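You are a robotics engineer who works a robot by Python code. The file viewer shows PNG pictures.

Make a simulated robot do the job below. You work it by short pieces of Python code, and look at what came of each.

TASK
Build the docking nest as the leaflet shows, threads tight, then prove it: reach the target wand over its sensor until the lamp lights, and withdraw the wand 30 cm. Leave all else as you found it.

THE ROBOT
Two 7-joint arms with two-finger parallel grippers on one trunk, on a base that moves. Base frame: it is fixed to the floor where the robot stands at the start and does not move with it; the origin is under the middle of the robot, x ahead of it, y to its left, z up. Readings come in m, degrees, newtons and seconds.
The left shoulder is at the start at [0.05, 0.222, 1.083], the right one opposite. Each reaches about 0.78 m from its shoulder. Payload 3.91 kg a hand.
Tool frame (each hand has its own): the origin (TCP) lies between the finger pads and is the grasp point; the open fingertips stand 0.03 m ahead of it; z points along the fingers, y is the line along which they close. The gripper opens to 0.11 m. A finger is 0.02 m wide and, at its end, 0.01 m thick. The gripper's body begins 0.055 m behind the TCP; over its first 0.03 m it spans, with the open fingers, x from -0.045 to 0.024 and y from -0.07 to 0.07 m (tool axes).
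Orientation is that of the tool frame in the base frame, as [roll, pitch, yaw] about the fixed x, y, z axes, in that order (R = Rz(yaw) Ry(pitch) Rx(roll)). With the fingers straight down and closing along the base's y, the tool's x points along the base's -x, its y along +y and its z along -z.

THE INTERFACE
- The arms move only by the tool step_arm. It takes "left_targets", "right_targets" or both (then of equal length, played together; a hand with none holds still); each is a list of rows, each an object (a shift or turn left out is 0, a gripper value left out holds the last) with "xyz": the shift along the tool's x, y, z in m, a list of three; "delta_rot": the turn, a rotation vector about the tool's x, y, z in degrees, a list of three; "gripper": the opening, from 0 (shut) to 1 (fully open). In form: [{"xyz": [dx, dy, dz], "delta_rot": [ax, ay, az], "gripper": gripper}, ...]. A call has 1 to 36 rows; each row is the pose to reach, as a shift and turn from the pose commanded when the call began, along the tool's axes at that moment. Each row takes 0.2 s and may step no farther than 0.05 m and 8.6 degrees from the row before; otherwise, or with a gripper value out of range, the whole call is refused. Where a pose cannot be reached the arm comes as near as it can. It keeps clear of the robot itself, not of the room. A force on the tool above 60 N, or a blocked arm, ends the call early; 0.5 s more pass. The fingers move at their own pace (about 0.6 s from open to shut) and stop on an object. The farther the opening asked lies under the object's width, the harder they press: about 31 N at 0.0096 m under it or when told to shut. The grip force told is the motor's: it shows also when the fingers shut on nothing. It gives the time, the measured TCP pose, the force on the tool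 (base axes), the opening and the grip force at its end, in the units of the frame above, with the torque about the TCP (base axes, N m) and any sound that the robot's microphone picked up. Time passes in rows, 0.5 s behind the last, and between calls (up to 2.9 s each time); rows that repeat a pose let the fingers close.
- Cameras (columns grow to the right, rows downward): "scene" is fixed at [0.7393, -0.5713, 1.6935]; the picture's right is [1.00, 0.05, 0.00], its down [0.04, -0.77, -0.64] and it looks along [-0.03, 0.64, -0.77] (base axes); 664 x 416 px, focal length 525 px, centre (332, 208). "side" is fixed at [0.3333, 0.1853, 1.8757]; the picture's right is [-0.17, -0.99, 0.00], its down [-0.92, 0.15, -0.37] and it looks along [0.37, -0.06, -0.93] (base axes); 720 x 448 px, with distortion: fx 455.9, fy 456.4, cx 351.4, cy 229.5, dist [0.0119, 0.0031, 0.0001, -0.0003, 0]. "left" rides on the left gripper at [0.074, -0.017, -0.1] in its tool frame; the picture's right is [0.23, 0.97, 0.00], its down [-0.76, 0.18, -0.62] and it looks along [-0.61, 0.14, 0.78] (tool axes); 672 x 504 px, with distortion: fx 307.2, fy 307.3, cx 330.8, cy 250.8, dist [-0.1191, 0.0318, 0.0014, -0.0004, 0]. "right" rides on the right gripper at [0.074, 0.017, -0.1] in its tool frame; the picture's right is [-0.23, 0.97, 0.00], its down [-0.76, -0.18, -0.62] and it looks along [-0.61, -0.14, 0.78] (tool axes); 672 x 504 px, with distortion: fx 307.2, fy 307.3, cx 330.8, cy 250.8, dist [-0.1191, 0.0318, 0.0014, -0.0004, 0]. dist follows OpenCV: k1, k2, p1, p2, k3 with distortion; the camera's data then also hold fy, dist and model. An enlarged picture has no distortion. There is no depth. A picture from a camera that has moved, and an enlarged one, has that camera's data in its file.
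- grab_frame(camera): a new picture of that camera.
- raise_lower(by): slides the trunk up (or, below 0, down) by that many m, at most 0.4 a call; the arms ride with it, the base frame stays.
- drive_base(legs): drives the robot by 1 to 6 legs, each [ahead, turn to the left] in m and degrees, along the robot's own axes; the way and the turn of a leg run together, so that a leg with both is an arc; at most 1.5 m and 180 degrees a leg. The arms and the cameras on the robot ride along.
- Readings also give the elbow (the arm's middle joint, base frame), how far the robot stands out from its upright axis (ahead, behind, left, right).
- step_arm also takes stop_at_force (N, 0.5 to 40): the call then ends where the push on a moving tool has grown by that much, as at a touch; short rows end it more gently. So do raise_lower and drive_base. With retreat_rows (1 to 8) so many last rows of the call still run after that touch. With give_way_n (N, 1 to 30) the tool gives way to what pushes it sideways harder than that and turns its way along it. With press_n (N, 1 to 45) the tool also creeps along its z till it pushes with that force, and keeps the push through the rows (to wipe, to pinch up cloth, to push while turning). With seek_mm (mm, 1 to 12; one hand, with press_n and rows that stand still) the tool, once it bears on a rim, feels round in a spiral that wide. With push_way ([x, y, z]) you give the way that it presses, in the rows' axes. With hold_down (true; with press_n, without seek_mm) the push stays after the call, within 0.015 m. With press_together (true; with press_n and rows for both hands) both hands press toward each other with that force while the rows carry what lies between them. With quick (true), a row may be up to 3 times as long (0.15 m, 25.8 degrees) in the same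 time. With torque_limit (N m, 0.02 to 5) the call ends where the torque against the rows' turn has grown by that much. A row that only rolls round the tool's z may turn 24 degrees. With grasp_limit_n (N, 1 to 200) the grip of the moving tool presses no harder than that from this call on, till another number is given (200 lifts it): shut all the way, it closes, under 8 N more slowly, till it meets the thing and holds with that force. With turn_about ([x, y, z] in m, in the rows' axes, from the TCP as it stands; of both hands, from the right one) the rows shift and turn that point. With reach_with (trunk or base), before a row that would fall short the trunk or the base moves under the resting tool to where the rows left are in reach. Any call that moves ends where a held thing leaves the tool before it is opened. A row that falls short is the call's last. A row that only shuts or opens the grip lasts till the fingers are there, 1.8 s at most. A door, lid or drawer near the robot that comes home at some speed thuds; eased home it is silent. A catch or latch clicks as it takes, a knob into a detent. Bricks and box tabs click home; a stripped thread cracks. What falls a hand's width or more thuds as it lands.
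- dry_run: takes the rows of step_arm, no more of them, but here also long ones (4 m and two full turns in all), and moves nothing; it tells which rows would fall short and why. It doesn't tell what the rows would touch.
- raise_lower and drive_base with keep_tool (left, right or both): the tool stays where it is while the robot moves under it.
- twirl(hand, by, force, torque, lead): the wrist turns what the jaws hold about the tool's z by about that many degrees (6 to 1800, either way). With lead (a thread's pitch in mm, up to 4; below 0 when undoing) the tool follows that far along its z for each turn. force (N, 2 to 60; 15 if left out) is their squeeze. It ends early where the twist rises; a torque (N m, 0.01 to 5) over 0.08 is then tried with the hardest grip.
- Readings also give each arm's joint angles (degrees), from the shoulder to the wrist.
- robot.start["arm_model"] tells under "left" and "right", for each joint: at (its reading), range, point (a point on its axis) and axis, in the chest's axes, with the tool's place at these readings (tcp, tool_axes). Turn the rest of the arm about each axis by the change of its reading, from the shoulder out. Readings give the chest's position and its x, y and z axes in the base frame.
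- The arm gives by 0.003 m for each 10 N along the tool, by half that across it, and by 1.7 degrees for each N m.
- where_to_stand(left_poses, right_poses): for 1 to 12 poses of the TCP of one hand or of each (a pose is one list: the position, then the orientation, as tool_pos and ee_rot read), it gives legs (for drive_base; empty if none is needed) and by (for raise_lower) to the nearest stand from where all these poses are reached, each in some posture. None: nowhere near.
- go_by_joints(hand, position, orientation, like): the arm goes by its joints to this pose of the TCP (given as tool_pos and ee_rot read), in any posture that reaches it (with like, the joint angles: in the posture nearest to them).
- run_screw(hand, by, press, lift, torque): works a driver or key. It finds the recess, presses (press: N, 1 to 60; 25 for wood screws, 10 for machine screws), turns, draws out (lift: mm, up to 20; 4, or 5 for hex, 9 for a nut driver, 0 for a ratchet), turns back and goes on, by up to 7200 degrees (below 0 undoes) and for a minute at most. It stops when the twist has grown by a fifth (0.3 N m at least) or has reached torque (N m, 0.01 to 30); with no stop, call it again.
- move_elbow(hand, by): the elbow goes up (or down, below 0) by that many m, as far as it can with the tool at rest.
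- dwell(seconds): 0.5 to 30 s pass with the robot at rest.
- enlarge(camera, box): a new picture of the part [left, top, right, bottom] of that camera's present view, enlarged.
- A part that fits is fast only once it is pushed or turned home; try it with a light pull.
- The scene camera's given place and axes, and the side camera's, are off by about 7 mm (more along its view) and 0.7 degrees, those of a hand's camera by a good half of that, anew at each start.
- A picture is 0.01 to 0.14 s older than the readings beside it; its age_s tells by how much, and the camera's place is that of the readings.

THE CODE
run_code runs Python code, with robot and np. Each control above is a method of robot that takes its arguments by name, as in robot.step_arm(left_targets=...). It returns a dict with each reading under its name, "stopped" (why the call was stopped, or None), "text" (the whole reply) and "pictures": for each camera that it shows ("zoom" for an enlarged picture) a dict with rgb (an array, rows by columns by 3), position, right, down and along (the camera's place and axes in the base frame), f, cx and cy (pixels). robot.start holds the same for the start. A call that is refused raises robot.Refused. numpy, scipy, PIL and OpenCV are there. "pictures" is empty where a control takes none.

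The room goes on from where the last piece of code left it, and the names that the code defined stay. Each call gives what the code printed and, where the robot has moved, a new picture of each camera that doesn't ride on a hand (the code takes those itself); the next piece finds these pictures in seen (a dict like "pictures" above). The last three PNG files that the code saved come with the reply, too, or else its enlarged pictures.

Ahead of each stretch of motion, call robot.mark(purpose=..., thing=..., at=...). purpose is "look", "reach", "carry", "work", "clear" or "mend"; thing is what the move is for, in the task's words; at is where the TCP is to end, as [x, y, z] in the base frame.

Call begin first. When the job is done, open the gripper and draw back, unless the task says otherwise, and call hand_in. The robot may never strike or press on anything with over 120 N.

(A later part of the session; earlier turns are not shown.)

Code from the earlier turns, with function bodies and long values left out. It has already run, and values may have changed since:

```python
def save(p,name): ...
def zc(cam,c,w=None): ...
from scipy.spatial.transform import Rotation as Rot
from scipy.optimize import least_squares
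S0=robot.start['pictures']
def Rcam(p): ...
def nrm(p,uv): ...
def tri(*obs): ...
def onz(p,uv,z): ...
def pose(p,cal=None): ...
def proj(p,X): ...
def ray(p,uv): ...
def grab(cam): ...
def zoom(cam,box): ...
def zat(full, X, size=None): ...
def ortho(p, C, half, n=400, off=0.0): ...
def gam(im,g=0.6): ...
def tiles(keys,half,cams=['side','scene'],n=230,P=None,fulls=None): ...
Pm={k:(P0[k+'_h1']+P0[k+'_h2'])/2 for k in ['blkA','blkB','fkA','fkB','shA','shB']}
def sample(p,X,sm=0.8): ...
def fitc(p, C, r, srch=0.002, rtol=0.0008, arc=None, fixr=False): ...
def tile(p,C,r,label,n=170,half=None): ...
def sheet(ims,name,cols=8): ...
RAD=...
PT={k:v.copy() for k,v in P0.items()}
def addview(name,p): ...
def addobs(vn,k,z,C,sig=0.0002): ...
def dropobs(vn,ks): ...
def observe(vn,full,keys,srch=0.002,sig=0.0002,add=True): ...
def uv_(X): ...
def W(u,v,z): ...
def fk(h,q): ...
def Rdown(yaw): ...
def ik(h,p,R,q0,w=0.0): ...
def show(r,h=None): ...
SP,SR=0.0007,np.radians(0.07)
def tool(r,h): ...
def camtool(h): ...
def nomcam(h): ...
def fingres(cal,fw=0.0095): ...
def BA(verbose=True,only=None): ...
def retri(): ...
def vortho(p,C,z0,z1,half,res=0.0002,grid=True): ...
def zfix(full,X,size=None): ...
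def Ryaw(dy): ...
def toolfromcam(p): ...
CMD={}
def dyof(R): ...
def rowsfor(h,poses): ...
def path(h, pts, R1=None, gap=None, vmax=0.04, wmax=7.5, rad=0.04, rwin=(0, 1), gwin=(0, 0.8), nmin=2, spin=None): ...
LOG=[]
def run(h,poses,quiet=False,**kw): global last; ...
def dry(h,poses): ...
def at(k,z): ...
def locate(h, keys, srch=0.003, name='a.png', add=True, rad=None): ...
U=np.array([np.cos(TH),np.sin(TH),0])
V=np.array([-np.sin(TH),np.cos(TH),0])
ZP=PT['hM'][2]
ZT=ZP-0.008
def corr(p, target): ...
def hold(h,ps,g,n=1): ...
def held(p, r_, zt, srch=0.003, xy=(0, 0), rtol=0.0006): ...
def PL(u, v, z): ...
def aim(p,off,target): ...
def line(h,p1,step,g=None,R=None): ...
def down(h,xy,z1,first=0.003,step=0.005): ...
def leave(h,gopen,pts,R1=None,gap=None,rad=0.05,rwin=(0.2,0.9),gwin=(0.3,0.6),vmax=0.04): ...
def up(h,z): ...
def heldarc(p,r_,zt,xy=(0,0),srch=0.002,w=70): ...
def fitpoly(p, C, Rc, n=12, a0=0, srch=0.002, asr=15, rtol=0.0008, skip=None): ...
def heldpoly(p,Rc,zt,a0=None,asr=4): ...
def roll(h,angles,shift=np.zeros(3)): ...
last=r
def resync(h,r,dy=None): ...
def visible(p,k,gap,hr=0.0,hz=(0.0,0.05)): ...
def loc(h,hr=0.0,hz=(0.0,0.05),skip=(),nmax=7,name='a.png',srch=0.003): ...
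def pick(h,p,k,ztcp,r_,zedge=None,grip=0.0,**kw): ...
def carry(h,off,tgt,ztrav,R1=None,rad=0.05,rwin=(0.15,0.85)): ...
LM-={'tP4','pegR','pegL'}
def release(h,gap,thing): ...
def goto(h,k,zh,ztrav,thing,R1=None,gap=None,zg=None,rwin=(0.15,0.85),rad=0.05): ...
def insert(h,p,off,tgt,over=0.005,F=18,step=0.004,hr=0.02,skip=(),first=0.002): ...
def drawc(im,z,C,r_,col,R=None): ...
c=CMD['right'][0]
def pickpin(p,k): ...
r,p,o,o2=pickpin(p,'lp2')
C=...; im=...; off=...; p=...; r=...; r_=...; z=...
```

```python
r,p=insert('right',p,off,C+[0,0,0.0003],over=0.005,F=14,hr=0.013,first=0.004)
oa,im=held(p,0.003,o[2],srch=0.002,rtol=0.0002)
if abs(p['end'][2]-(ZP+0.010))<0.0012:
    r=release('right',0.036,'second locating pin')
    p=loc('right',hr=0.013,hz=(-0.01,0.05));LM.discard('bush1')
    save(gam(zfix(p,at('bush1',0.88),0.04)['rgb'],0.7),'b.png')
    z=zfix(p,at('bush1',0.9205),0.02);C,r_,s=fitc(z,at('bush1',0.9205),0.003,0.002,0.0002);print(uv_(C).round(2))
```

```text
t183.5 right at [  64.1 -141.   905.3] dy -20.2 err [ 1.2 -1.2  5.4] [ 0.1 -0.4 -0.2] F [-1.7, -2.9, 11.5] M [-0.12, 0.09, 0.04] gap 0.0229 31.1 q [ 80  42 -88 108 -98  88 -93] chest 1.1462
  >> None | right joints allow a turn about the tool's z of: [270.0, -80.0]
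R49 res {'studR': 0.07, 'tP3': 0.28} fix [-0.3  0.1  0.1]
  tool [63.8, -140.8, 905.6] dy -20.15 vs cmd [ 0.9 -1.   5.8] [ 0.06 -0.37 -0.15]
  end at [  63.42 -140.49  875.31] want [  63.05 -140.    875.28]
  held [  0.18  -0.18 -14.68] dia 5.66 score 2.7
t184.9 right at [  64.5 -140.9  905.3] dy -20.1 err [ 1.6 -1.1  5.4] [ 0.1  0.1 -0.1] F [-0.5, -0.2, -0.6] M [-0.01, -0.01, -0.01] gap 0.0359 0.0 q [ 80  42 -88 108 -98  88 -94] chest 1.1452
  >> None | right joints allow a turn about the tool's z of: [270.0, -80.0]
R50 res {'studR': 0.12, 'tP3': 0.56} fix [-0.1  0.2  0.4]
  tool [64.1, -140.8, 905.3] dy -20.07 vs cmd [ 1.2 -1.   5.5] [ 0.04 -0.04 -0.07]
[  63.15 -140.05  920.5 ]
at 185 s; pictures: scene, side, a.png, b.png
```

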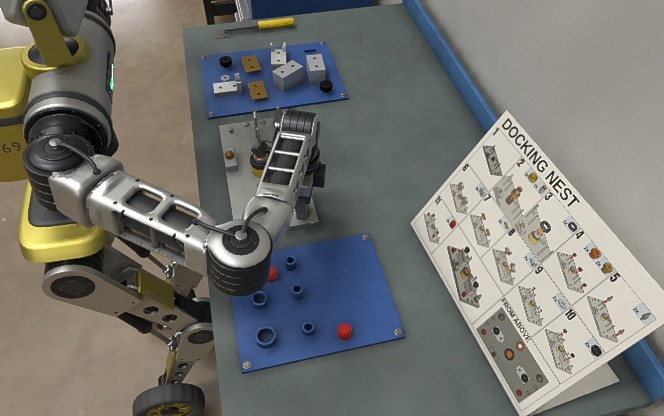

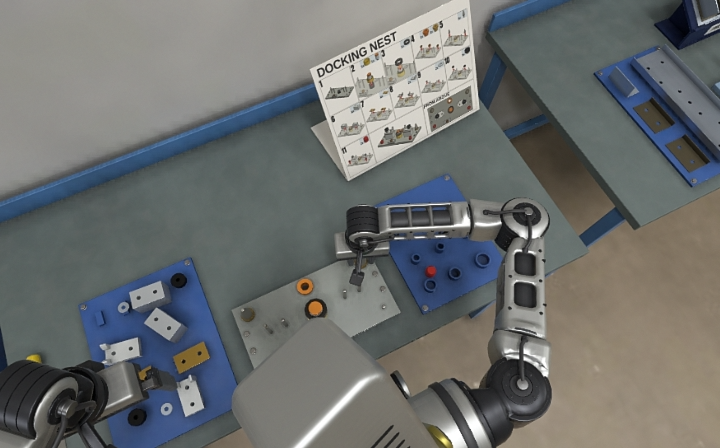

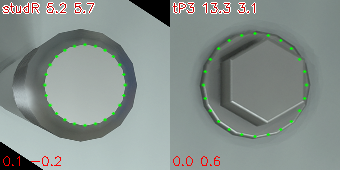

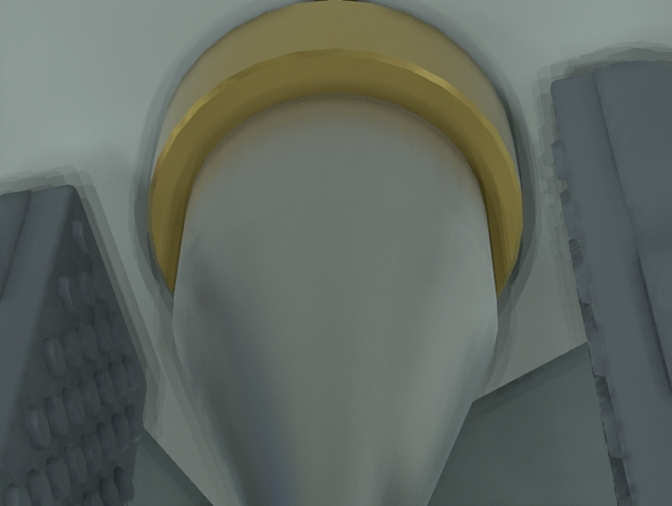

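```python
def run2(psl,psr,**kw):
    global last
    n=max(len(psl),len(psr))
    psl=psl+[(psl[-1][0],psl[-1][1],None)]*(n-len(psl));psr=psr+[(psr[-1][0],psr[-1][1],None)]*(n-len(psr))
    r=robot.step_arm(left_targets=rowsfor('left',psl),right_targets=rowsfor('right',psr),**kw);last=r;LOG.append(r)
    for h,ps in(('left',psl),('right',psr)):
        gs=[g for _,_,g in ps if g is not None];CMD[h]=[ps[-1][0].copy(),ps[-1][1].copy(),gs[-1] if gs else CMD[h][2]]
        t,R=tool(r,h);print(h,uv_(t).round(1),'dy %.1f'%dyof(R),((t-CMD[h][0])*1000).round(1),r[h+'_force'],r[h+'_finger_gap'],np.round(r[h+'_joint angles']))
    print(r['stopped'],r['clock']);return r
def part(k):
    a,b=PT[k+'_h1'],PT[k+'_h2'];d=a-b
    return (a+b)/2,np.degrees(np.arctan2(d@V,d@U))
for k in Pm:c,a=part(k);print(k,uv_(c).round(1),round(a,2))
PT['lpL']=at('hL',0.9205);PT['lpR']=at('hR',0.9205);RAD['lpL']=RAD['lpR']=0.003
PT['cap2']=W(0.0799,-0.4205,ZT+0.024)
cB,aB=part('blkB')
psl=path('left',[[cB[0],cB[1],1.03],[cB[0],cB[1],0.955]],Ryaw(aB),gap=0.054,rad=0.06,rwin=(0,0.8))
psr=path('right',[up('right',1.0),at('cap2',1.0),at('cap2',0.96)],rad=0.05)
print(len(psl),len(psr));dry('left',psl)
robot.mark(purpose='reach',thing='first riser block (right hand draws clear)',at=[cB[0],cB[1],0.9073])
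r=run2(psl,psr)
p=loc('left',nmax=10);save(p,'b.png')
```

```text
blkA [190.5 318.9 902.2] 86.41
blkB [114.4 306.5 902.2] 32.52
fkA [106.5 410.4 871.4] 80.57
fkB [-43.7 308.1 871.5] -0.45
shA [ 28.6 398.3 869.4] 94.75
shB [ 29.2 281.3 869.4] 92.28
11 13
11 every row is in reach
left [114.8 305.6 956.4] dy 32.5 [ 0.6 -0.7  1.4] [-0.2, 0.2, 0.1] 0.054 [ -52.  137.   33.   96.  -62.   61. -116.]
right [  79.8 -421.4  961.1] dy -20.1 [ 0.1 -0.9  1.1] [0.4, -0.5, -1.2] 0.0359 [  83.   74.  -81.   92.  -92.   92. -142.]
None 187.9
L51 res {'blkB_h2': 0.04, 'blkB_h1': 0.06, 'shB_h1': 0.03, 'shA_h2': 0.04, 'washer2': 0.13, 'shA_h1': 0.02, 'tL2': 0.17} fix [-0.2 -0.8 -1. ]
  tool [114.1, 305.0, 956.1] dy 32.50 vs cmd [-0.3 -1.5  1.1] [ 0.12 -0.18 -0.03]
at 188 s; pictures: scene, side, a.png, b.png
```

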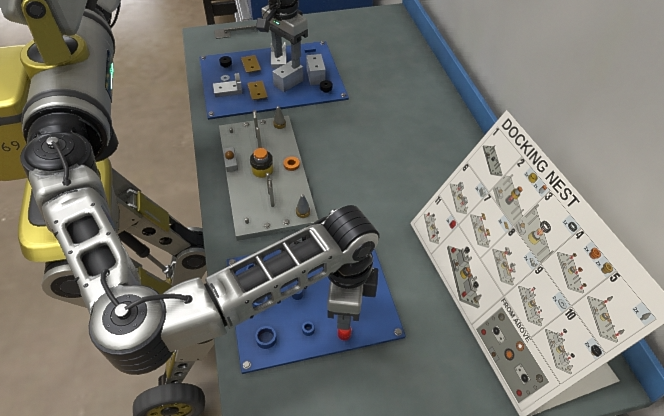

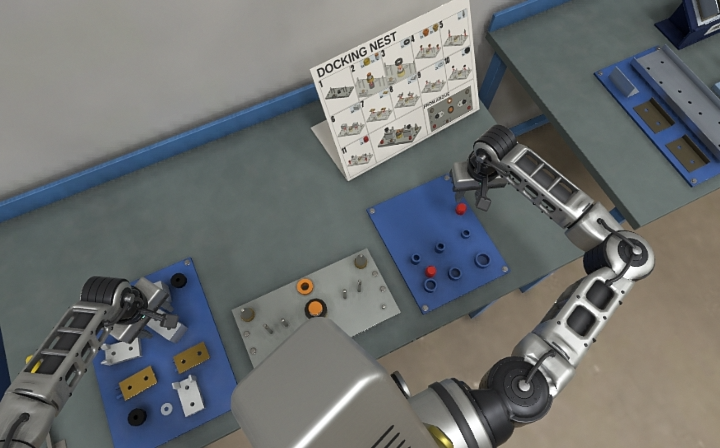

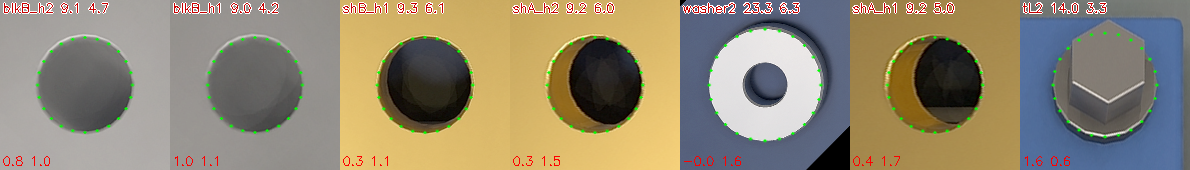

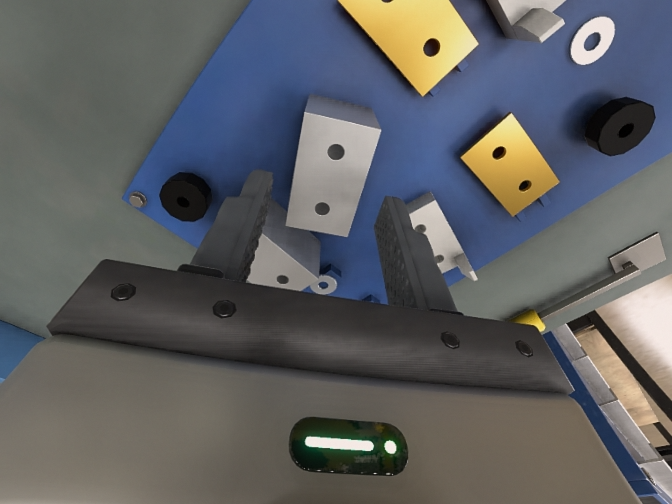

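```python
TR=PL(0.005,-0.090,0);TL=PL(0.005,0.090,0)
ps=path('left',[[cB[0],cB[1],0.9073]],vmax=0.03)
sv=[x.copy() if hasattr(x,'copy') else x for x in CMD['left']]
CMD['left'][0]=ps[-1][0]
ps+=path('left',[up('left',1.03),[TR[0],TR[1],1.03],[TR[0],TR[1],0.915]],Ryaw(90),rad=0.05,rwin=(0.15,0.75))
CMD['left']=sv
dry('left',ps)
print(last['left_elbow'],last['left_joint angles'])
```

```text
20 left hand would fall short: row 11, 12, 13, 14, 15, 16, 17, 18, 19, 20 (row 11: joint 1, 2 at its end (1 is at the shoulder); short by 0.009 m and 1.0 degrees; another posture of the arm reaches the last pose; with reach_with the robot looks for a place from which the rows are in reach)
[0.3285, 0.6032, 1.2731] [-52.1, 137.4, 32.9, 95.5, -62.5, 61.4, -115.8]
at 188 s; pictures: scene, side
```

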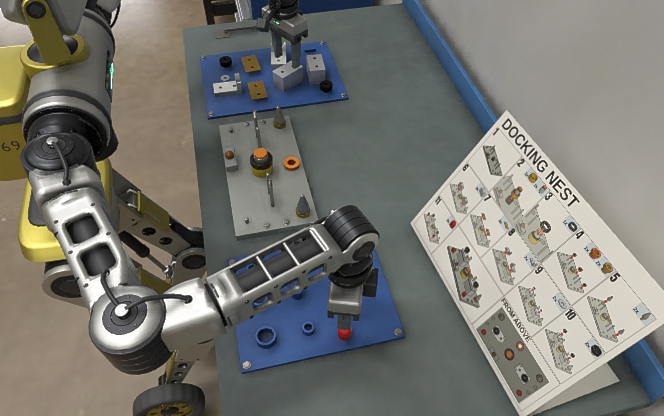

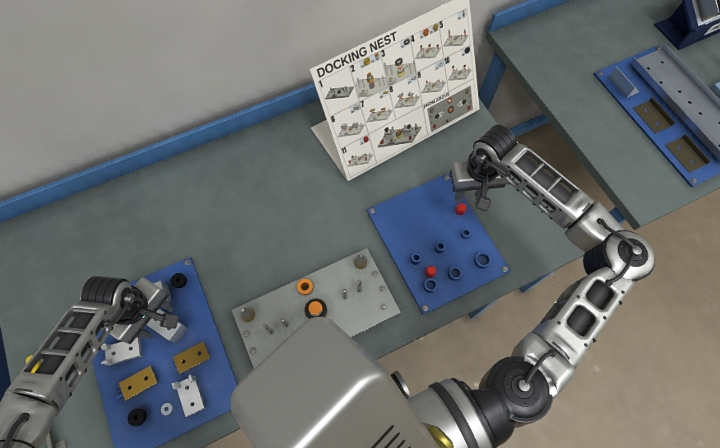

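```python
def chest(r=None):
    r=r or last;return np.array(r['chest position']),np.array(r['chest axes']).T
co,cR=chest()
q0=np.array(last['left_joint angles'])
t,R,_,_=fk('left',q0);print(co+cR@t,last['left_tool_pos'])
def ikw(h,p,R,q):return ik(h,cR.T@(p-co),cR.T@R,np.array(q,float))
for za,zb in [(0.956,0.956),(1.03,1.0)]:
  qa,e=ikw('left',np.array([cB[0],cB[1],za]),Ryaw(aB),q0)
  for g in [[60,45,-50,96,-105,100,-110],[85,50,-80,96,-98,90,-110],[120,50,-125,96,-70,65,-115]]:
    qb,e=ikw('left',np.array([cB[0],cB[1],zb]),Ryaw(aB),g);print(za,qa.round(),qb.round(),round(e,2))
    out=[]
    for s in np.linspace(0,1,9):
        t,R,pts,_=fk('left',qa+(qb-qa)*s);X=co+cR@t;out.append(uv_(X).round().astype(int).tolist()+[int(np.degrees(np.arccos(-R[2,2])))])
    print('   ',out)
```

```text
[0.58142992 0.5534914  0.95525614] [0.5827, 0.5541, 0.9564]
0.956 [ -52.  137.   33.   95.  -62.   62. -116.] [  64.   52.  -54.   95. -105.  106. -111.] 0.0
code64:14: RuntimeWarning: invalid value encountered in arccos
  t,R,pts,_=fk('left',qa+(qb-qa)*s);X=co+cR@t;out.append(uv_(X).round().astype(int).tolist()+[int(np.degrees(np.arccos(-R[2,2])))])
Traceback (most recent call last):
  File "code64", line 14, in <module>
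    t,R,pts,_=fk('left',qa+(qb-qa)*s);X=co+cR@t;out.append(uv_(X).round().astype(int).tolist()+[int(np.degrees(np.arccos(-R[2,2])))])
                                                                                                ~~~^^^^^^^^^^^^^^^^^^^^^^^^^^^^^^^^
ValueError: cannot convert float NaN to integer
at 188 s; pictures: none, as the robot has not moved
```

```python
for za,zb in [(0.956,0.956),(1.03,1.0)]:
  qa,e=ikw('left',np.array([cB[0],cB[1],za]),Ryaw(aB),q0)
  for g in [[60,45,-50,96,-105,100,-110],[85,50,-80,96,-98,90,-110],[120,50,-125,96,-70,65,-115]]:
    qb,e=ikw('left',np.array([cB[0],cB[1],zb]),Ryaw(aB),g);print(za,qa.round(),qb.round(),round(e,2))
    out=[]
    for s in np.linspace(0,1,9):
        t,R,pts,_=fk('left',qa+(qb-qa)*s);X=co+cR@t;out.append(uv_(X).round().astype(int).tolist()+[int(np.degrees(np.arccos(min(1,-R[2,2]))))])
    print('   ',out)
```

```text
0.956 [ -52.  137.   33.   95.  -62.   62. -116.] [  64.   52.  -54.   95. -105.  106. -111.] 0.0
    [[114, 306, 956, 0], [96, 413, 997, 5], [56, 486, 1008, 6], [20, 521, 991, 3], [4, 520, 957, 2], [13, 487, 926, 6], [42, 434, 912, 9], [79, 371, 922, 7], [114, 306, 956, 0]]
0.956 [ -52.  137.   33.   95.  -62.   62. -116.] [  83.   56.  -81.   95.  -94.   93. -109.] 0.0
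    [[114, 306, 956, 0], [94, 420, 1000, 5], [51, 496, 1010, 6], [14, 527, 987, 4], [2, 516, 949, 6], [16, 474, 917, 11], [47, 415, 906, 13], [83, 355, 920, 9], [114, 306, 956, 0]]
0.956 [ -52.  137.   33.   95.  -62.   62. -116.] [ 118.   50. -131.   95.  -73.   71. -112.] 0.0
    [[114, 306, 956, 0], [87, 438, 1001, 5], [35, 513, 996, 7], [3, 522, 952, 12], [8, 476, 904, 20], [36, 402, 880, 26], [66, 332, 884, 25], [91, 295, 909, 16], [114, 306, 956, 0]]
1.03 [ -44.  137.   35.   93.  -58.   72. -118.] [  72.   52.  -57.   94. -100.  109. -110.] 0.0
    [[114, 306, 1030, 0], [89, 410, 1063, 4], [49, 480, 1064, 4], [16, 514, 1039, 3], [5, 511, 1001, 6], [18, 479, 969, 10], [47, 428, 955, 11], [83, 367, 966, 8], [114, 306, 1000, 0]]
1.03 [ -44.  137.   35.   93.  -58.   72. -118.] [  88.   56.  -80.   94.  -90.   99. -109.] 0.0
    [[114, 306, 1030, 0], [88, 415, 1065, 4], [45, 487, 1065, 5], [12, 517, 1035, 6], [5, 508, 994, 10], [22, 468, 962, 14], [53, 412, 952, 15], [86, 354, 966, 10], [114, 306, 1000, 0]]
1.03 [ -44.  137.   35.   93.  -58.   72. -118.] [ 123.   50. -129.   94.  -70.   77. -113.] 0.0
    [[114, 306, 1030, 0], [81, 431, 1064, 5], [33, 502, 1049, 9], [7, 511, 1001, 16], [17, 469, 952, 24], [47, 399, 929, 29], [75, 332, 933, 27], [96, 296, 956, 16], [114, 306, 1000, 0]]
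at 188 s; pictures: none, as the robot has not moved
```

```python
A=W(0.06,0.42,1.06);B=np.array([cB[0],cB[1],1.02])
qa,e=ikw('left',A,Ryaw(aB),[-25,128,30,95,-55,80,-120]);qb,e2=ikw('left',B,Ryaw(aB),[80,55,-72,94,-92,102,-110]);print(qa.round(),qb.round(),e,e2)
out=[]
for s in np.linspace(0,1,9):
    t,R,pts,_=fk('left',qa+(qb-qa)*s);X=co+cR@t;out.append(uv_(X).round().astype(int).tolist()+[int(np.degrees(np.arccos(min(1,-R[2,2]))))])
print(out)
if min(o_[2] for o_ in out)>975:
    robot.mark(purpose='reach',thing='first riser block (shoulder posture that reaches across the plate)',at=[cB[0],cB[1],0.9073])
    r=run('left',path('left',[up('left',1.03),A],rad=0.06))
    e_=Rot.from_matrix(Ryaw(aB)).as_euler('xyz',degrees=True)
    try:
        r=robot.go_by_joints(hand='left',position=B.tolist(),orientation=e_.tolist(),like=qb.tolist());last=r;show(r,'left')
        CMD['left'][0]=B.copy()
    except robot.Refused as ex:print('refused',ex)
```

```text
[ -26.  121.   23.   96.  -63.   82. -131.] [  84.   55.  -71.   94.  -92.  105. -109.] 1.840599772757452e-05 4.66271801916506e-06
[[60, 420, 1060, 0], [31, 471, 1057, 2], [8, 496, 1037, 5], [1, 496, 1008, 10], [11, 474, 982, 13], [34, 436, 968, 15], [62, 392, 970, 14], [90, 346, 988, 9], [114, 306, 1020, 0]]
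at 188 s; pictures: none, as the robot has not moved
```

```python
A=W(0.05,0.43,1.09)
qa,e=ikw('left',A,Ryaw(aB),[-20,120,25,95,-55,85,-130])
out=[]
for s in np.linspace(0,1,9):
    t,R,pts,_=fk('left',qa+(qb-qa)*s);X=co+cR@t;out.append(uv_(X).round().astype(int).tolist()+[int(np.degrees(np.arccos(min(1,-R[2,2]))))])
print(qa.round(),out)
if min(o_[2] for o_ in out)>972:
    robot.mark(purpose='reach',thing='first riser block (shoulder posture that reaches across the plate)',at=[cB[0],cB[1],0.9073])
    r=run('left',path('left',[up('left',1.03),A],rad=0.06))
    e_=Rot.from_matrix(Ryaw(aB)).as_euler('xyz',degrees=True)
    try:
        r=robot.go_by_joints(hand='left',position=B.tolist(),orientation=e_.tolist(),like=qb.tolist());last=r;show(r,'left')
        CMD['left'][0]=B.copy()
    except robot.Refused as ex:print('refused',ex)
```

```text
[ -20.  120.   21.   95.  -62.   86. -133.] [[50, 430, 1090, 0], [21, 477, 1080, 2], [2, 499, 1054, 6], [-2, 497, 1022, 11], [10, 475, 994, 14], [33, 437, 977, 15], [62, 393, 977, 14], [90, 347, 992, 9], [114, 306, 1020, 0]]
t190.0 left at [  49.8  427.6 1091.6] dy 32.5 err [-0.2 -2.4  1.6] [ 0.1  0.1 -0. ] F [-0.4, -0.3, 0.1] M [0.02, 0.0, 0.05] gap 0.054 0.0 q [ -22  118   27   94  -64   90 -132] chest 1.1455
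  >> None | left joints allow a turn about the tool's z of: [40.0, -320.0]
{'stopped': None, 'clock': 194.1, 'left_tool_pos': [0.5828, 0.5535, 1.0196], 'left_ee_rot': [179.9, 0.1, -131.3], 'left_force': [0.2, 0.2, -0.6], 'left_moment': [0.0, -0.01, -0.01], 'left_finger_gap': 0.054, 'left_gripper_force': 0.0, 'left_joint angles': [81.4, 54.2, -67.5, 94.1, -94.2, 105.9, -109.1], 'left_elbow': [0.3163, 0.6366, 1.133], 'chest position': [0.217, 0.1373, 1.1536]}
at 194 s; pictures: scene, side
```

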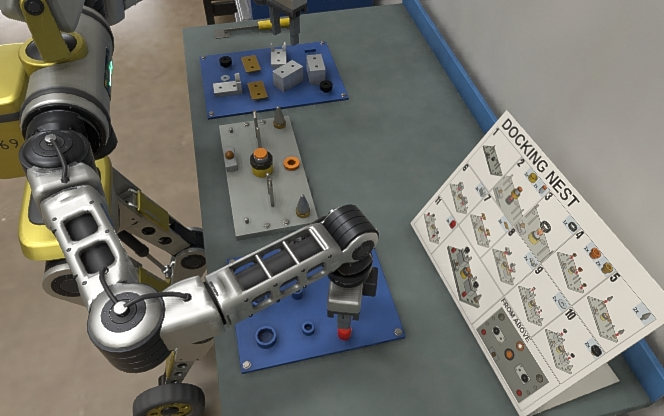

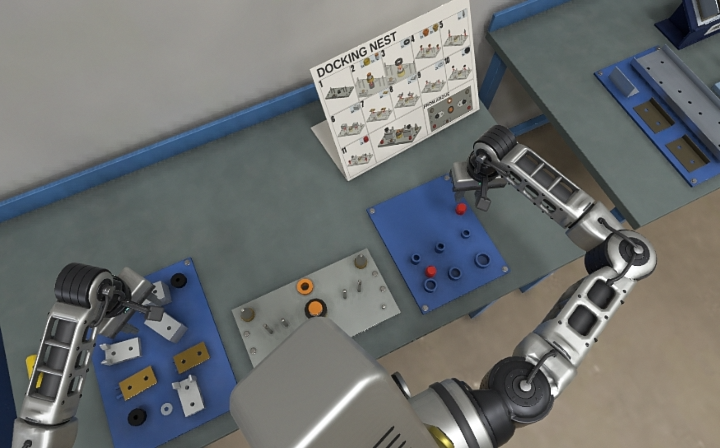

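```python
p=loc('left',nmax=10)
ps=path('left',[aim(p,[0,0,0],[cB[0],cB[1],0.9073])],vmax=0.03)
sv=[x.copy() if hasattr(x,'copy') else x for x in CMD['left']];CMD['left'][0]=ps[-1][0]
ps2=path('left',[up('left',1.03),[TR[0],TR[1],1.03],[TR[0],TR[1],0.915]],Ryaw(90),rad=0.05,rwin=(0.15,0.75));CMD['left']=sv
tx=robot.dry_run(left_targets=rowsfor('left',ps+ps2))['text'];print(tx)
def held2(p,zt,xs=(0.018,-0.018),srch=0.002):
    O=[];ims=[]
    for x in xs:
        o,im=held(p,0.0045,zt,srch=srch,xy=(x,0),rtol=0.0002);O.append(o);ims.append(im)
    d=O[0]-O[1];c=(O[0]+O[1])/2;ang=np.degrees(np.arctan2(d[1],d[0]))
    print('  part centre',(c*1000).round(2),'spacing %.2f angle %.2f'%(np.linalg.norm(d)*1000,ang))
    return c,ang,np.hstack(ims)
if 'every row' in tx:
    r=run('left',hold('left',ps,0.0));LM-={'blkB_h1','blkB_h2'}
    p=loc('left',hr=0.04,hz=(0.0,0.05),name=None)
    zt=p['tool'][0][2]-PT['blkB_h1'][2];c,ang,im=held2(p,zt);save(im,'c.png');save(p,'b.png')
```

```text
L52 res {'blkB_h2': 0.02, 'blkB_h1': 0.05, 'shB_h1': 0.13, 'blkA_h1': 0.04, 'shA_h2': 0.09, 'fkA_h2': 0.04, 'shA_h1': 0.06, 'washer2': 0.3, 'tL2': 0.12, 'tL4': 0.18} fix [ 0.1 -0.7  0.3]
  tool [113.9, 306.2, 1020.1] dy 32.58 vs cmd [-0.6 -0.3  0.1] [0.11 0.1  0.06]
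every row is in reach
t196.5 left at [114.5 306.5 907.3] dy 32.6 err [-0.5 -0.3  0.1] [0.1 0.  0.1] F [0.6, -0.8, 0.6] M [0.02, 0.01, 0.0] gap 0.0396 30.4 q [  69   55  -72   94 -102   92 -110] chest 1.1533
  >> None | left joints allow a turn about the tool's z of: [60.0, -290.0]
L53 res {'shB_h1': 0.09, 'shA_h2': 0.02, 'shA_h1': 0.06, 'tL2': 0.1} fix [ 0.5 -0.4  0.3]
  tool [114.2, 306.5, 907.2] dy 32.55 vs cmd [-0.9 -0.3 -0. ] [0.15 0.03 0.03]
  held [17.84 -0.1   4.99] dia 8.99 score 4.2
  held [-18.1   -0.13   4.99] dia 8.88 score 3.4
  part centre [-0.13 -0.12  4.99] spacing 35.94 angle 0.04
at 197 s; pictures: scene, side, a.png, c.png, b.png
```

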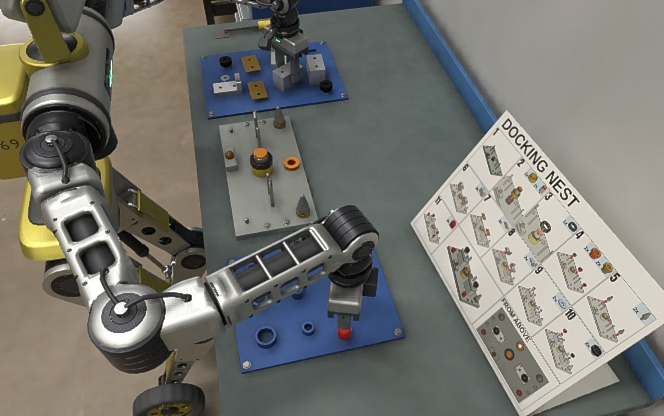

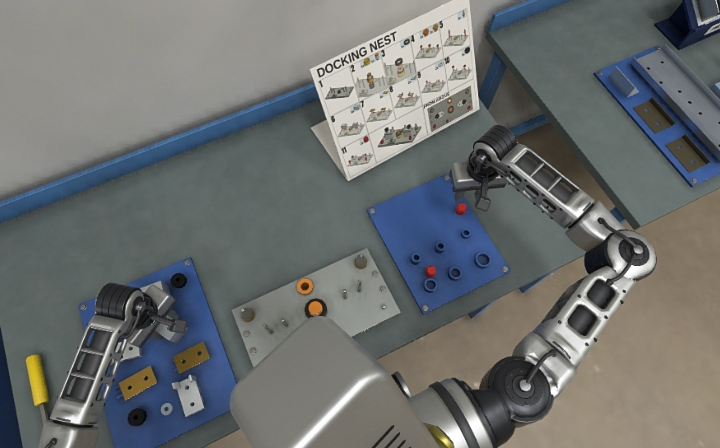

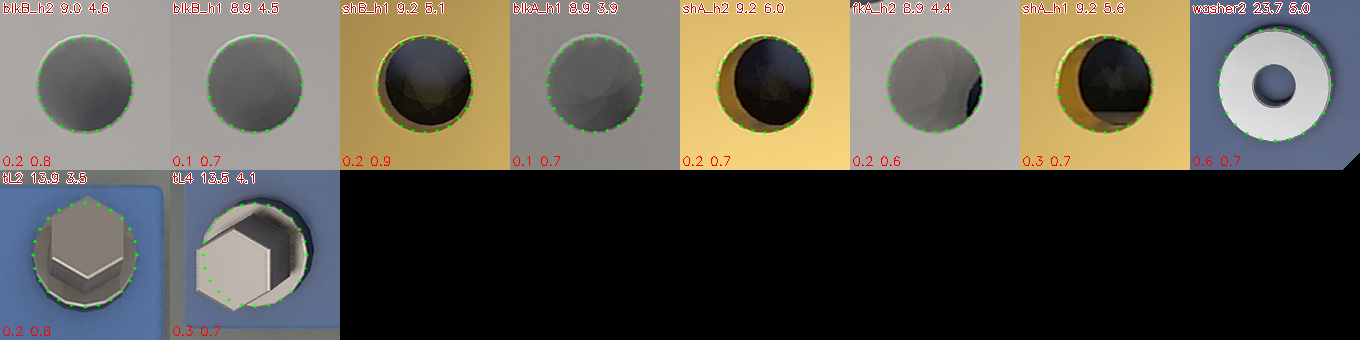

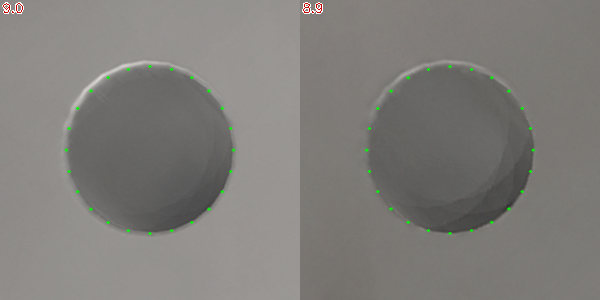

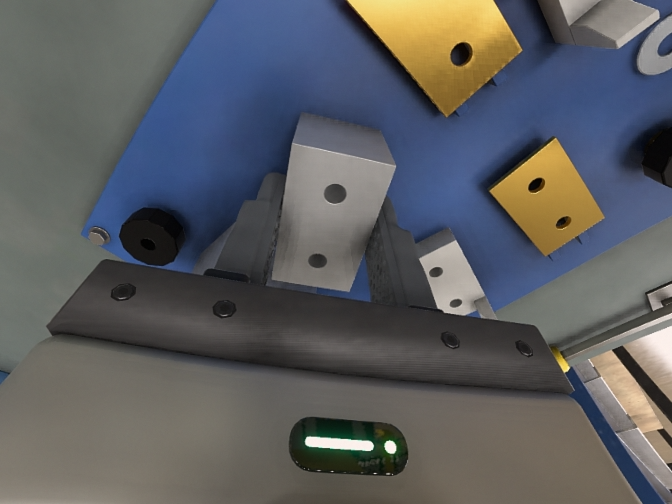

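```python
LM|={'lpL','lpR','tP4'}
off=np.array([c[0],c[1],zt+0.045])
robot.mark(purpose='carry',thing='first riser block onto the right stud and pin',at=[TR[0],TR[1],ZP+0.05])
r=carry('left',off,[TR[0],TR[1],0.9515],1.035,Ryaw(90),rwin=(0.15,0.8))
def hrblock(p,k,gap):
    return visible(p,k,gap,0.042,(0.0,0.052))
p=loc('left',hr=0.04,hz=(0.0,0.052));c2,ang,im=held2(p,zt);save(p,'b.png')
t,R=p['tool'];print('bottom',uv_(t+R@off).round(2),uv_(TR).round(2))
```

```text
t200.4 left at [   5.9  -89.7 1000.9] dy 90.0 err [ 1.1  0.5 -0.6] [-0.2 -0.1  0. ] F [-0.1, 0.4, -3.2] M [0.02, -0.01, 0.0] gap 0.0396 31.1 q [ 93  -3 -86  89 -87  94   1] chest 1.1509
  >> None | left joints allow a turn about the tool's z of: [170.0, -170.0]
L54 res {'lpR': 0.54, 'tP3': 0.86, 'tP4': 0.77} fix [0.  0.3 0.2]
  tool [4.6, -89.8, 1000.9] dy 90.05 vs cmd [-0.2  0.4 -0.6] [-0.22  0.12  0.05]
  held [17.82 -0.08  4.99] dia 8.96 score 4.6
  held [-18.2   -0.09   4.99] dia 9.06 score 5.5
  part centre [-0.19 -0.09  4.99] spacing 36.02 angle 0.03
bottom [  4.53 -89.81 950.92] [  4.88 -90.03   0.  ]
at 200 s; pictures: scene, side, a.png, b.png
```

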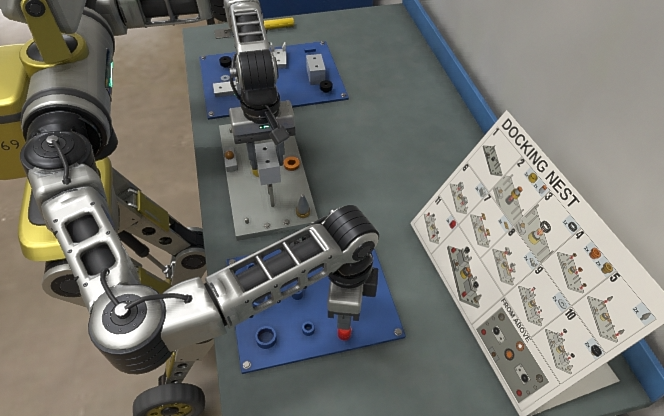

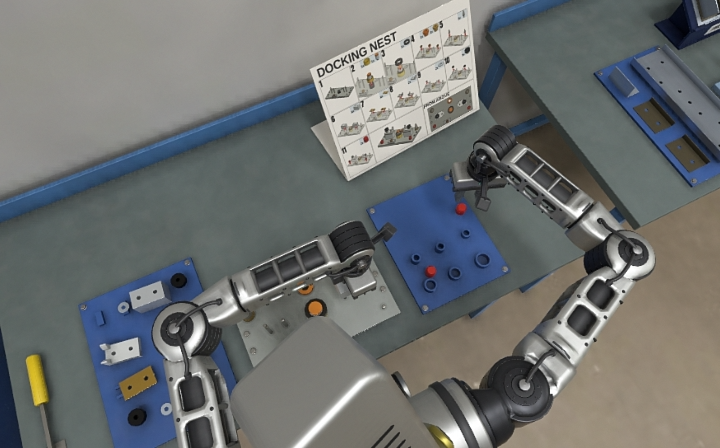

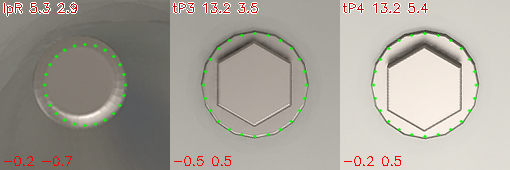

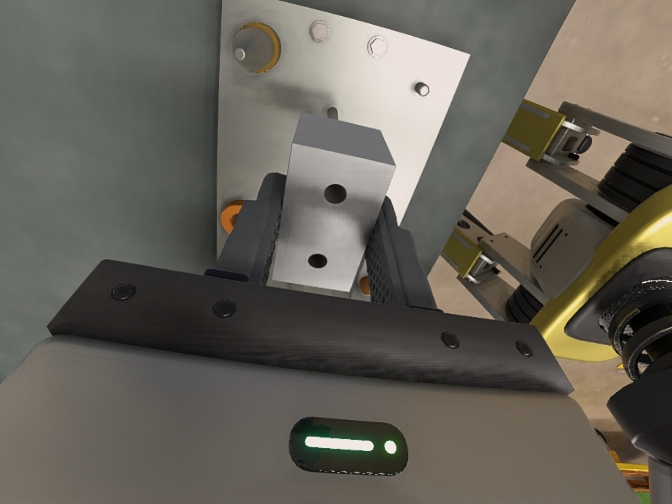

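```python
for k,(u,v) in {'tP1':(.0251,.1577),'tP2':(-.0149,.1577),'tP3':(.0251,-.1577),'tP4':(-.0149,-.1577)}.items():PT[k]=PL(u,v,ZP+0.0012)
LM-={'lpL','lpR'};LM|={'pegL','pegR'}
TR=(PT['studR']+W(0.00505,-0.0719,0))/2;TL=(PT['studL']+W(0.00505,0.0719,0))/2
p=loc('left',hr=0.04,hz=(0.0,0.052))
r,p=insert('left',p,off,[TR[0],TR[1],ZP],over=0.003,F=12,hr=0.04,step=0.005,first=0.003)
c2,ang,im=held2(p,zt);save(p,'b.png')
```

```text
L55 res {'tP3': 0.1, 'pegR': 0.13, 'tP4': 0.28} fix [ 0.5 -0.1 -0.4]
  tool [5.0, -90.2, 1000.4] dy 90.02 vs cmd [ 0.2 -0.  -1.1] [-0.21  0.12  0.02]
t204.5 left at [  5.5 -89.7 915.1] dy 90.0 err [0.6 0.1 1.7] [-0.1 -0.   0. ] F [1.0, -0.8, 1.4] M [0.1, 0.06, -0.03] gap 0.0396 30.4 q [ 85  -3 -94  88 -95  86   1] chest 1.151
  >> None | left joints allow a turn about the tool's z of: [170.0, -170.0]
L56 res {'studR': 0.12, 'tP3': 0.24, 'tP4': 0.2, 'pegR': 0.25} fix [ 0.4 -0.9  0.5]
  tool [4.8, -89.8, 915.1] dy 90.05 vs cmd [-0.  -0.   1.7] [-0.2   0.14  0.05]
  end at [  4.8  -89.84 865.12] want [  5.06 -89.86 865.28]
  held [17.69 -0.08  4.99] dia 9.37 score 3.0
  held [-18.1   -0.13   4.99] dia 9.33 score 2.9
  part centre [-0.2  -0.1   4.99] spacing 35.79 angle 0.08
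at 205 s; pictures: scene, side, a.png, b.png
```

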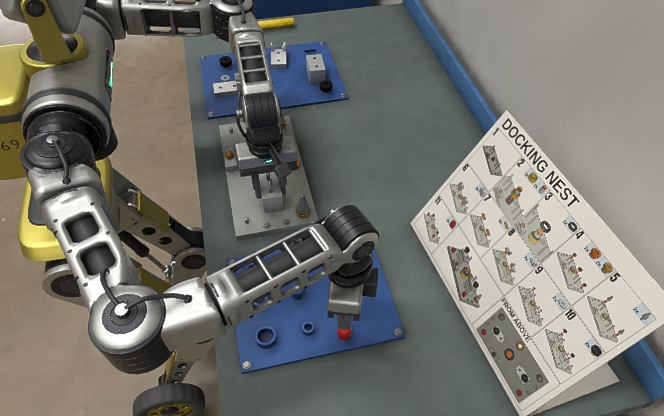

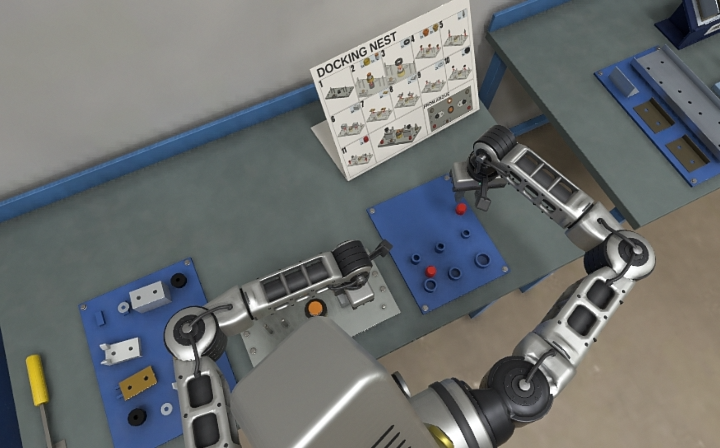

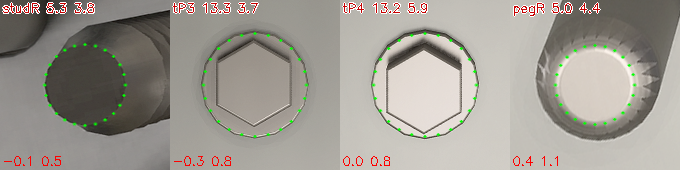

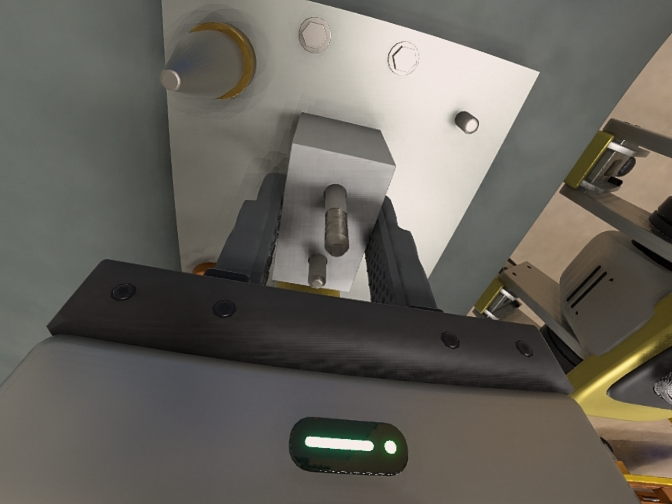

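```python
r=release('left',0.054,'first riser block')
cA,aA=part('blkA')
r=goto('left',cA,0.950,1.01,'second riser block',Ryaw(aA),zg=0.9073)
p=loc('left',nmax=8)
r=run('left',hold('left',path('left',[aim(p,[0,0,0],[cA[0],cA[1],0.9073])],vmax=0.022),0.0));LM-={'blkA_h1','blkA_h2'}
p=loc('left',hr=0.04,hz=(0.0,0.05),name=None)
zt=p['tool'][0][2]-PT['blkA_h1'][2];c,ang,im=held2(p,zt)
if np.abs(c[:2]).max()<0.002 and r['left_finger_gap']>0.035:
    off=np.array([c[0],c[1],zt+0.045])
    robot.mark(purpose='carry',thing='second riser block onto the left stud and pin',at=[TL[0],TL[1],ZP+0.05])
    r=carry('left',off,[TL[0],TL[1],0.9515],1.03,Ryaw(90),rwin=(0.15,0.8))
    p=loc('left',hr=0.04,hz=(0.0,0.052));c2,ang,im=held2(p,zt);save(p,'b.png')
    t,R=p['tool'];print('bottom',uv_(t+R@off).round(2),uv_(TL).round(2))
```

```text
t205.5 left at [  5.6 -89.7 915.2] dy 90.0 err [0.7 0.1 1.8] [-0.1 -0.   0. ] F [0.0, -0.6, 0.9] M [-0.01, 0.01, 0.01] gap 0.0536 0.0 q [ 85  -3 -94  88 -95  86   1] chest 1.1509
  >> None | left joints allow a turn about the tool's z of: [170.0, -170.0]
t209.3 left at [190.2 318.7 948.2] dy 86.6 err [-0.3 -0.1 -1.8] [-0.2  0.2  0.2] F [0.0, 0.7, 0.2] M [-0.04, 0.02, 0.01] gap 0.0536 0.1 q [ 86  44 -85  70 -93  91 -68] chest 1.1509
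  >> None | left joints allow a turn about the tool's z of: [100.0, -240.0]
L57 res {'blkA_h2': 0.06, 'blkA_h1': 0.01, 'shB_h2': 0.04, 'shB_h1': 0.02, 'shA_h2': 0.07, 'fkB_h1': 0.03, 'shA_h1': 0.12, 'fkB_h2': 0.09} fix [-1.2 -1.1 -0.5]
  tool [190.7, 318.1, 949.6] dy 86.49 vs cmd [ 0.2 -0.7 -0.4] [-0.26  0.22  0.09]
t210.9 left at [191.8 320.  906.5] dy 86.6 err [ 1.5  0.4 -1.2] [-0.2  0.1  0.2] F [-0.2, 0.6, -0.4] M [-0.05, -0.01, 0.01] gap 0.0398 30.8 q [ 82  44 -86  69 -95  86 -69] chest 1.1509
  >> None | left joints allow a turn about the tool's z of: [100.0, -240.0]
L58 res {'shB_h2': 0.05, 'shB_h1': 0.05, 'shA_h2': 0.09, 'washer2': 0.08} fix [ 0.7 -0.2 -0.6]
  tool [190.3, 319.5, 907.8] dy 86.44 vs cmd [-0.  -0.1  0.1] [-0.2   0.04  0.03]
  held [18.7  -0.04  5.61] dia 9.00 score 4.7
  held [-17.44  -0.08   5.61] dia 9.12 score 4.6
  part centre [ 0.63 -0.06  5.61] spacing 36.13 angle 0.07
t213.9 left at [   6.3   89.7 1002.5] dy 89.8 err [ 1.3 -0.7  0.4] [ 0.2 -0.3 -0.2] F [0.5, 0.3, -3.1] M [0.01, -0.02, 0.0] gap 0.0398 30.7 q [ 92  32 -84 117 -86  95  -5] chest 1.1529
  >> None | left joints allow a turn about the tool's z of: [160.0, -180.0]
L59 res {'tL2': 0.24} fix [ 0.6 -0.6 -0.2]
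  tool [4.4, 90.4, 1001.3] dy 89.66 vs cmd [-0.5 -0.  -0.8] [ 0.11 -0.19 -0.34]
  held [18.74 -0.04  5.61] dia 8.94 score 4.5
  held [-17.39  -0.09   5.61] dia 9.10 score 5.5
  part centre [ 0.67 -0.06  5.61] spacing 36.13 angle 0.07
bottom [  4.69  89.83 950.71] [  5.06  89.81 473.22]
at 214 s; pictures: scene, side, a.png, b.png
```

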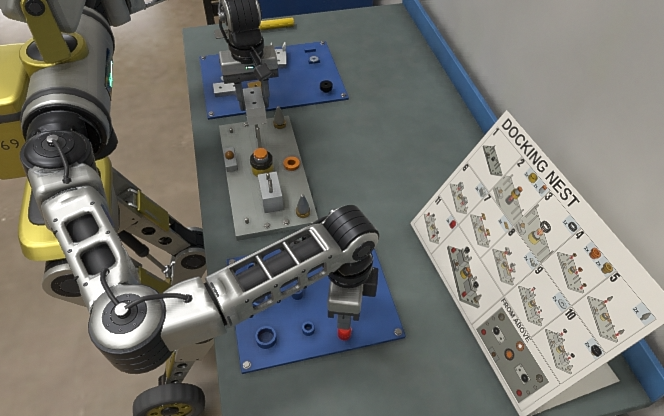

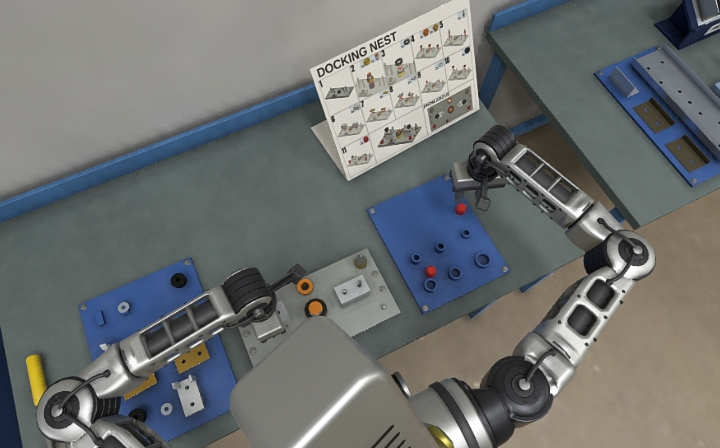

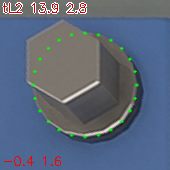

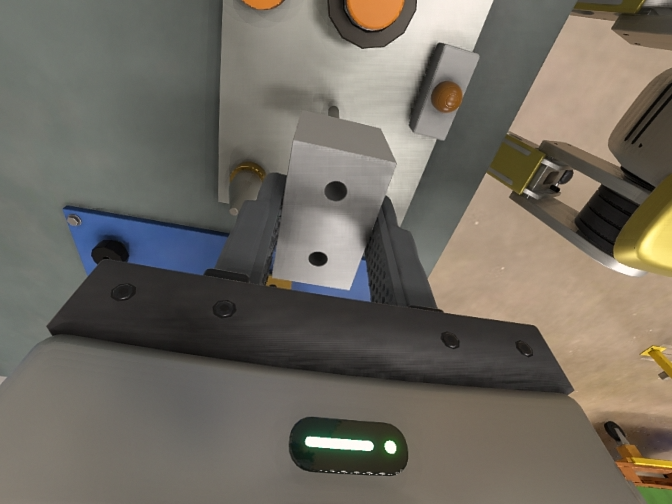

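```python
def relocate(p,extra,keep=True):
    # extra: (key, arc) partial circles
    ob=list(p['ob']) if keep else [];ims=[]
    for k,arc in extra:
        z=zfix(p,PT[k],2*(RAD[k]+0.002)*1.25);C,r_,s=fitc(z,PT[k],RAD[k],0.002,arc=arc,fixr=True)
        o,R=pose(z);Y=(C-o)@R;ob.append(('',k,Y[:2]/Y[2],0.0002));ims.append(tile(z,C,r_,k));print('  ',k,(uv_(C)-uv_(PT[k])).round(2),round(s,1))
    def f(x):
        p['fix']=x;o,R=pose(p);res=[]
        for _,k,n,sg in ob:
            Y=(PT[k]-o)@R;res+=list((Y[:2]/Y[2]-n)*Y[2]/sg)
        return np.r_[res,x/np.array([SP]*3+[SR]*3)]
    s=least_squares(f,np.zeros(6),x_scale=0.001,loss='soft_l1',f_scale=1.5);e=np.linalg.norm(f(s.x)[:-6].reshape(-1,2),axis=1)
    p['fix']=s.x;p['tool']=toolfromcam(p);t,R=p['tool']
    print('  res',{o[1]:round(float(x*o[3]*1000),2) for o,x in zip(ob,e)},'tool',uv_(t).round(2),'dy %.2f'%dyof(R));sheet(ims,'a.png');return p
PT['pinLf']=W(0.00505,0.0719,ZP);RAD['pinLf']=0.004
p=relocate(p,[('sensorE',(30,170)),('bushO',(40,150)),('pinLf',(190,350))])
t,R=p['tool'];print('bottom',uv_(t+R@off).round(2),uv_(TL).round(2))
```

```text
sensorE [0.15 1.16 0.  ] 4.8
   bushO [0.21 0.57 0.  ] 3.2
   pinLf [-0.31  0.46  0.  ] 2.6
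  res {'tL2': 0.04, 'sensorE': 0.58, 'bushO': 0.2, 'pinLf': 0.52} tool [   4.26   89.65 1001.55] dy 89.69
bottom [  4.51  89.1  950.94] [  5.06  89.81 473.22]
at 214 s; pictures: a.png
```

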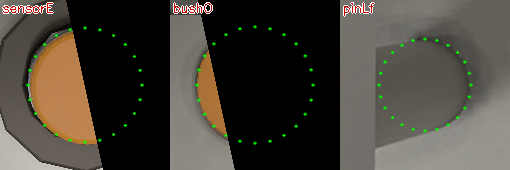

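```python
p['tool']=(p['tool'][0]+0.0002*V,p['tool'][1])
def turn(h,d):CMDR=CMD[h][1];return Rot.from_rotvec([0,0,np.radians(d)]).as_matrix()@CMDR
def insert(h,p,off,tgt,over=0.005,F=18,step=0.004,hr=0.02,skip=(),first=0.002,dyaw=0.0,hz=(0,0.05)):
    g=aim(p,off,np.array(tgt)-[0,0,over]);R1=turn(h,dyaw)
    r=run(h,[(a,R1,c) for a,b,c in down(h,g,g[2],first=first,step=step)],stop_at_force=F)
    p2=loc(h,hr=hr,skip=skip,hz=hz)
    if r['stopped']:CMD[h][0][2]=p2['tool'][0][2]-max(0,r[h+'_force'][2])*0.0005
    t,R=p2['tool'];p2['end']=t+R@np.array(off);print('  end at',uv_(p2['end']).round(2),'want',uv_(np.array(tgt)).round(2))
    return r,p2
r,p=insert('left',p,off,[TL[0],TL[1],ZP],over=0.003,F=12,hr=0.04,step=0.005,first=0.003,dyaw=0.25)
c2,ang,im=held2(p,zt);save(p,'b.png')
```

```text
t218.0 left at [  5.2  89.9 914.4] dy 90.2 err [-0.3 -1.   1. ] [-0.1 -0.1 -0. ] F [-0.4, -0.5, 0.8] M [-0.19, 0.07, 0.0] gap 0.0398 30.4 q [ 82  33 -91 117 -98  88  -6] chest 1.153
  >> None | left joints allow a turn about the tool's z of: [160.0, -180.0]
L60 res {'pinL': 0.08} fix [-0.   1.5  0.5]
  tool [6.4, 93.6, 916.1] dy 90.11 vs cmd [0.8 2.6 2.6] [-0.07 -0.15 -0.14]
  end at [  6.52  92.87 865.48] want [  5.06  89.81 865.28]
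  held [18.58 -0.    5.61] dia 9.48 score 2.8
  held [-17.35  -0.1    5.61] dia 9.32 score 3.1
  part centre [ 0.61 -0.05  5.61] spacing 35.93 angle 0.15
at 218 s; pictures: scene, side, a.png, b.png
```

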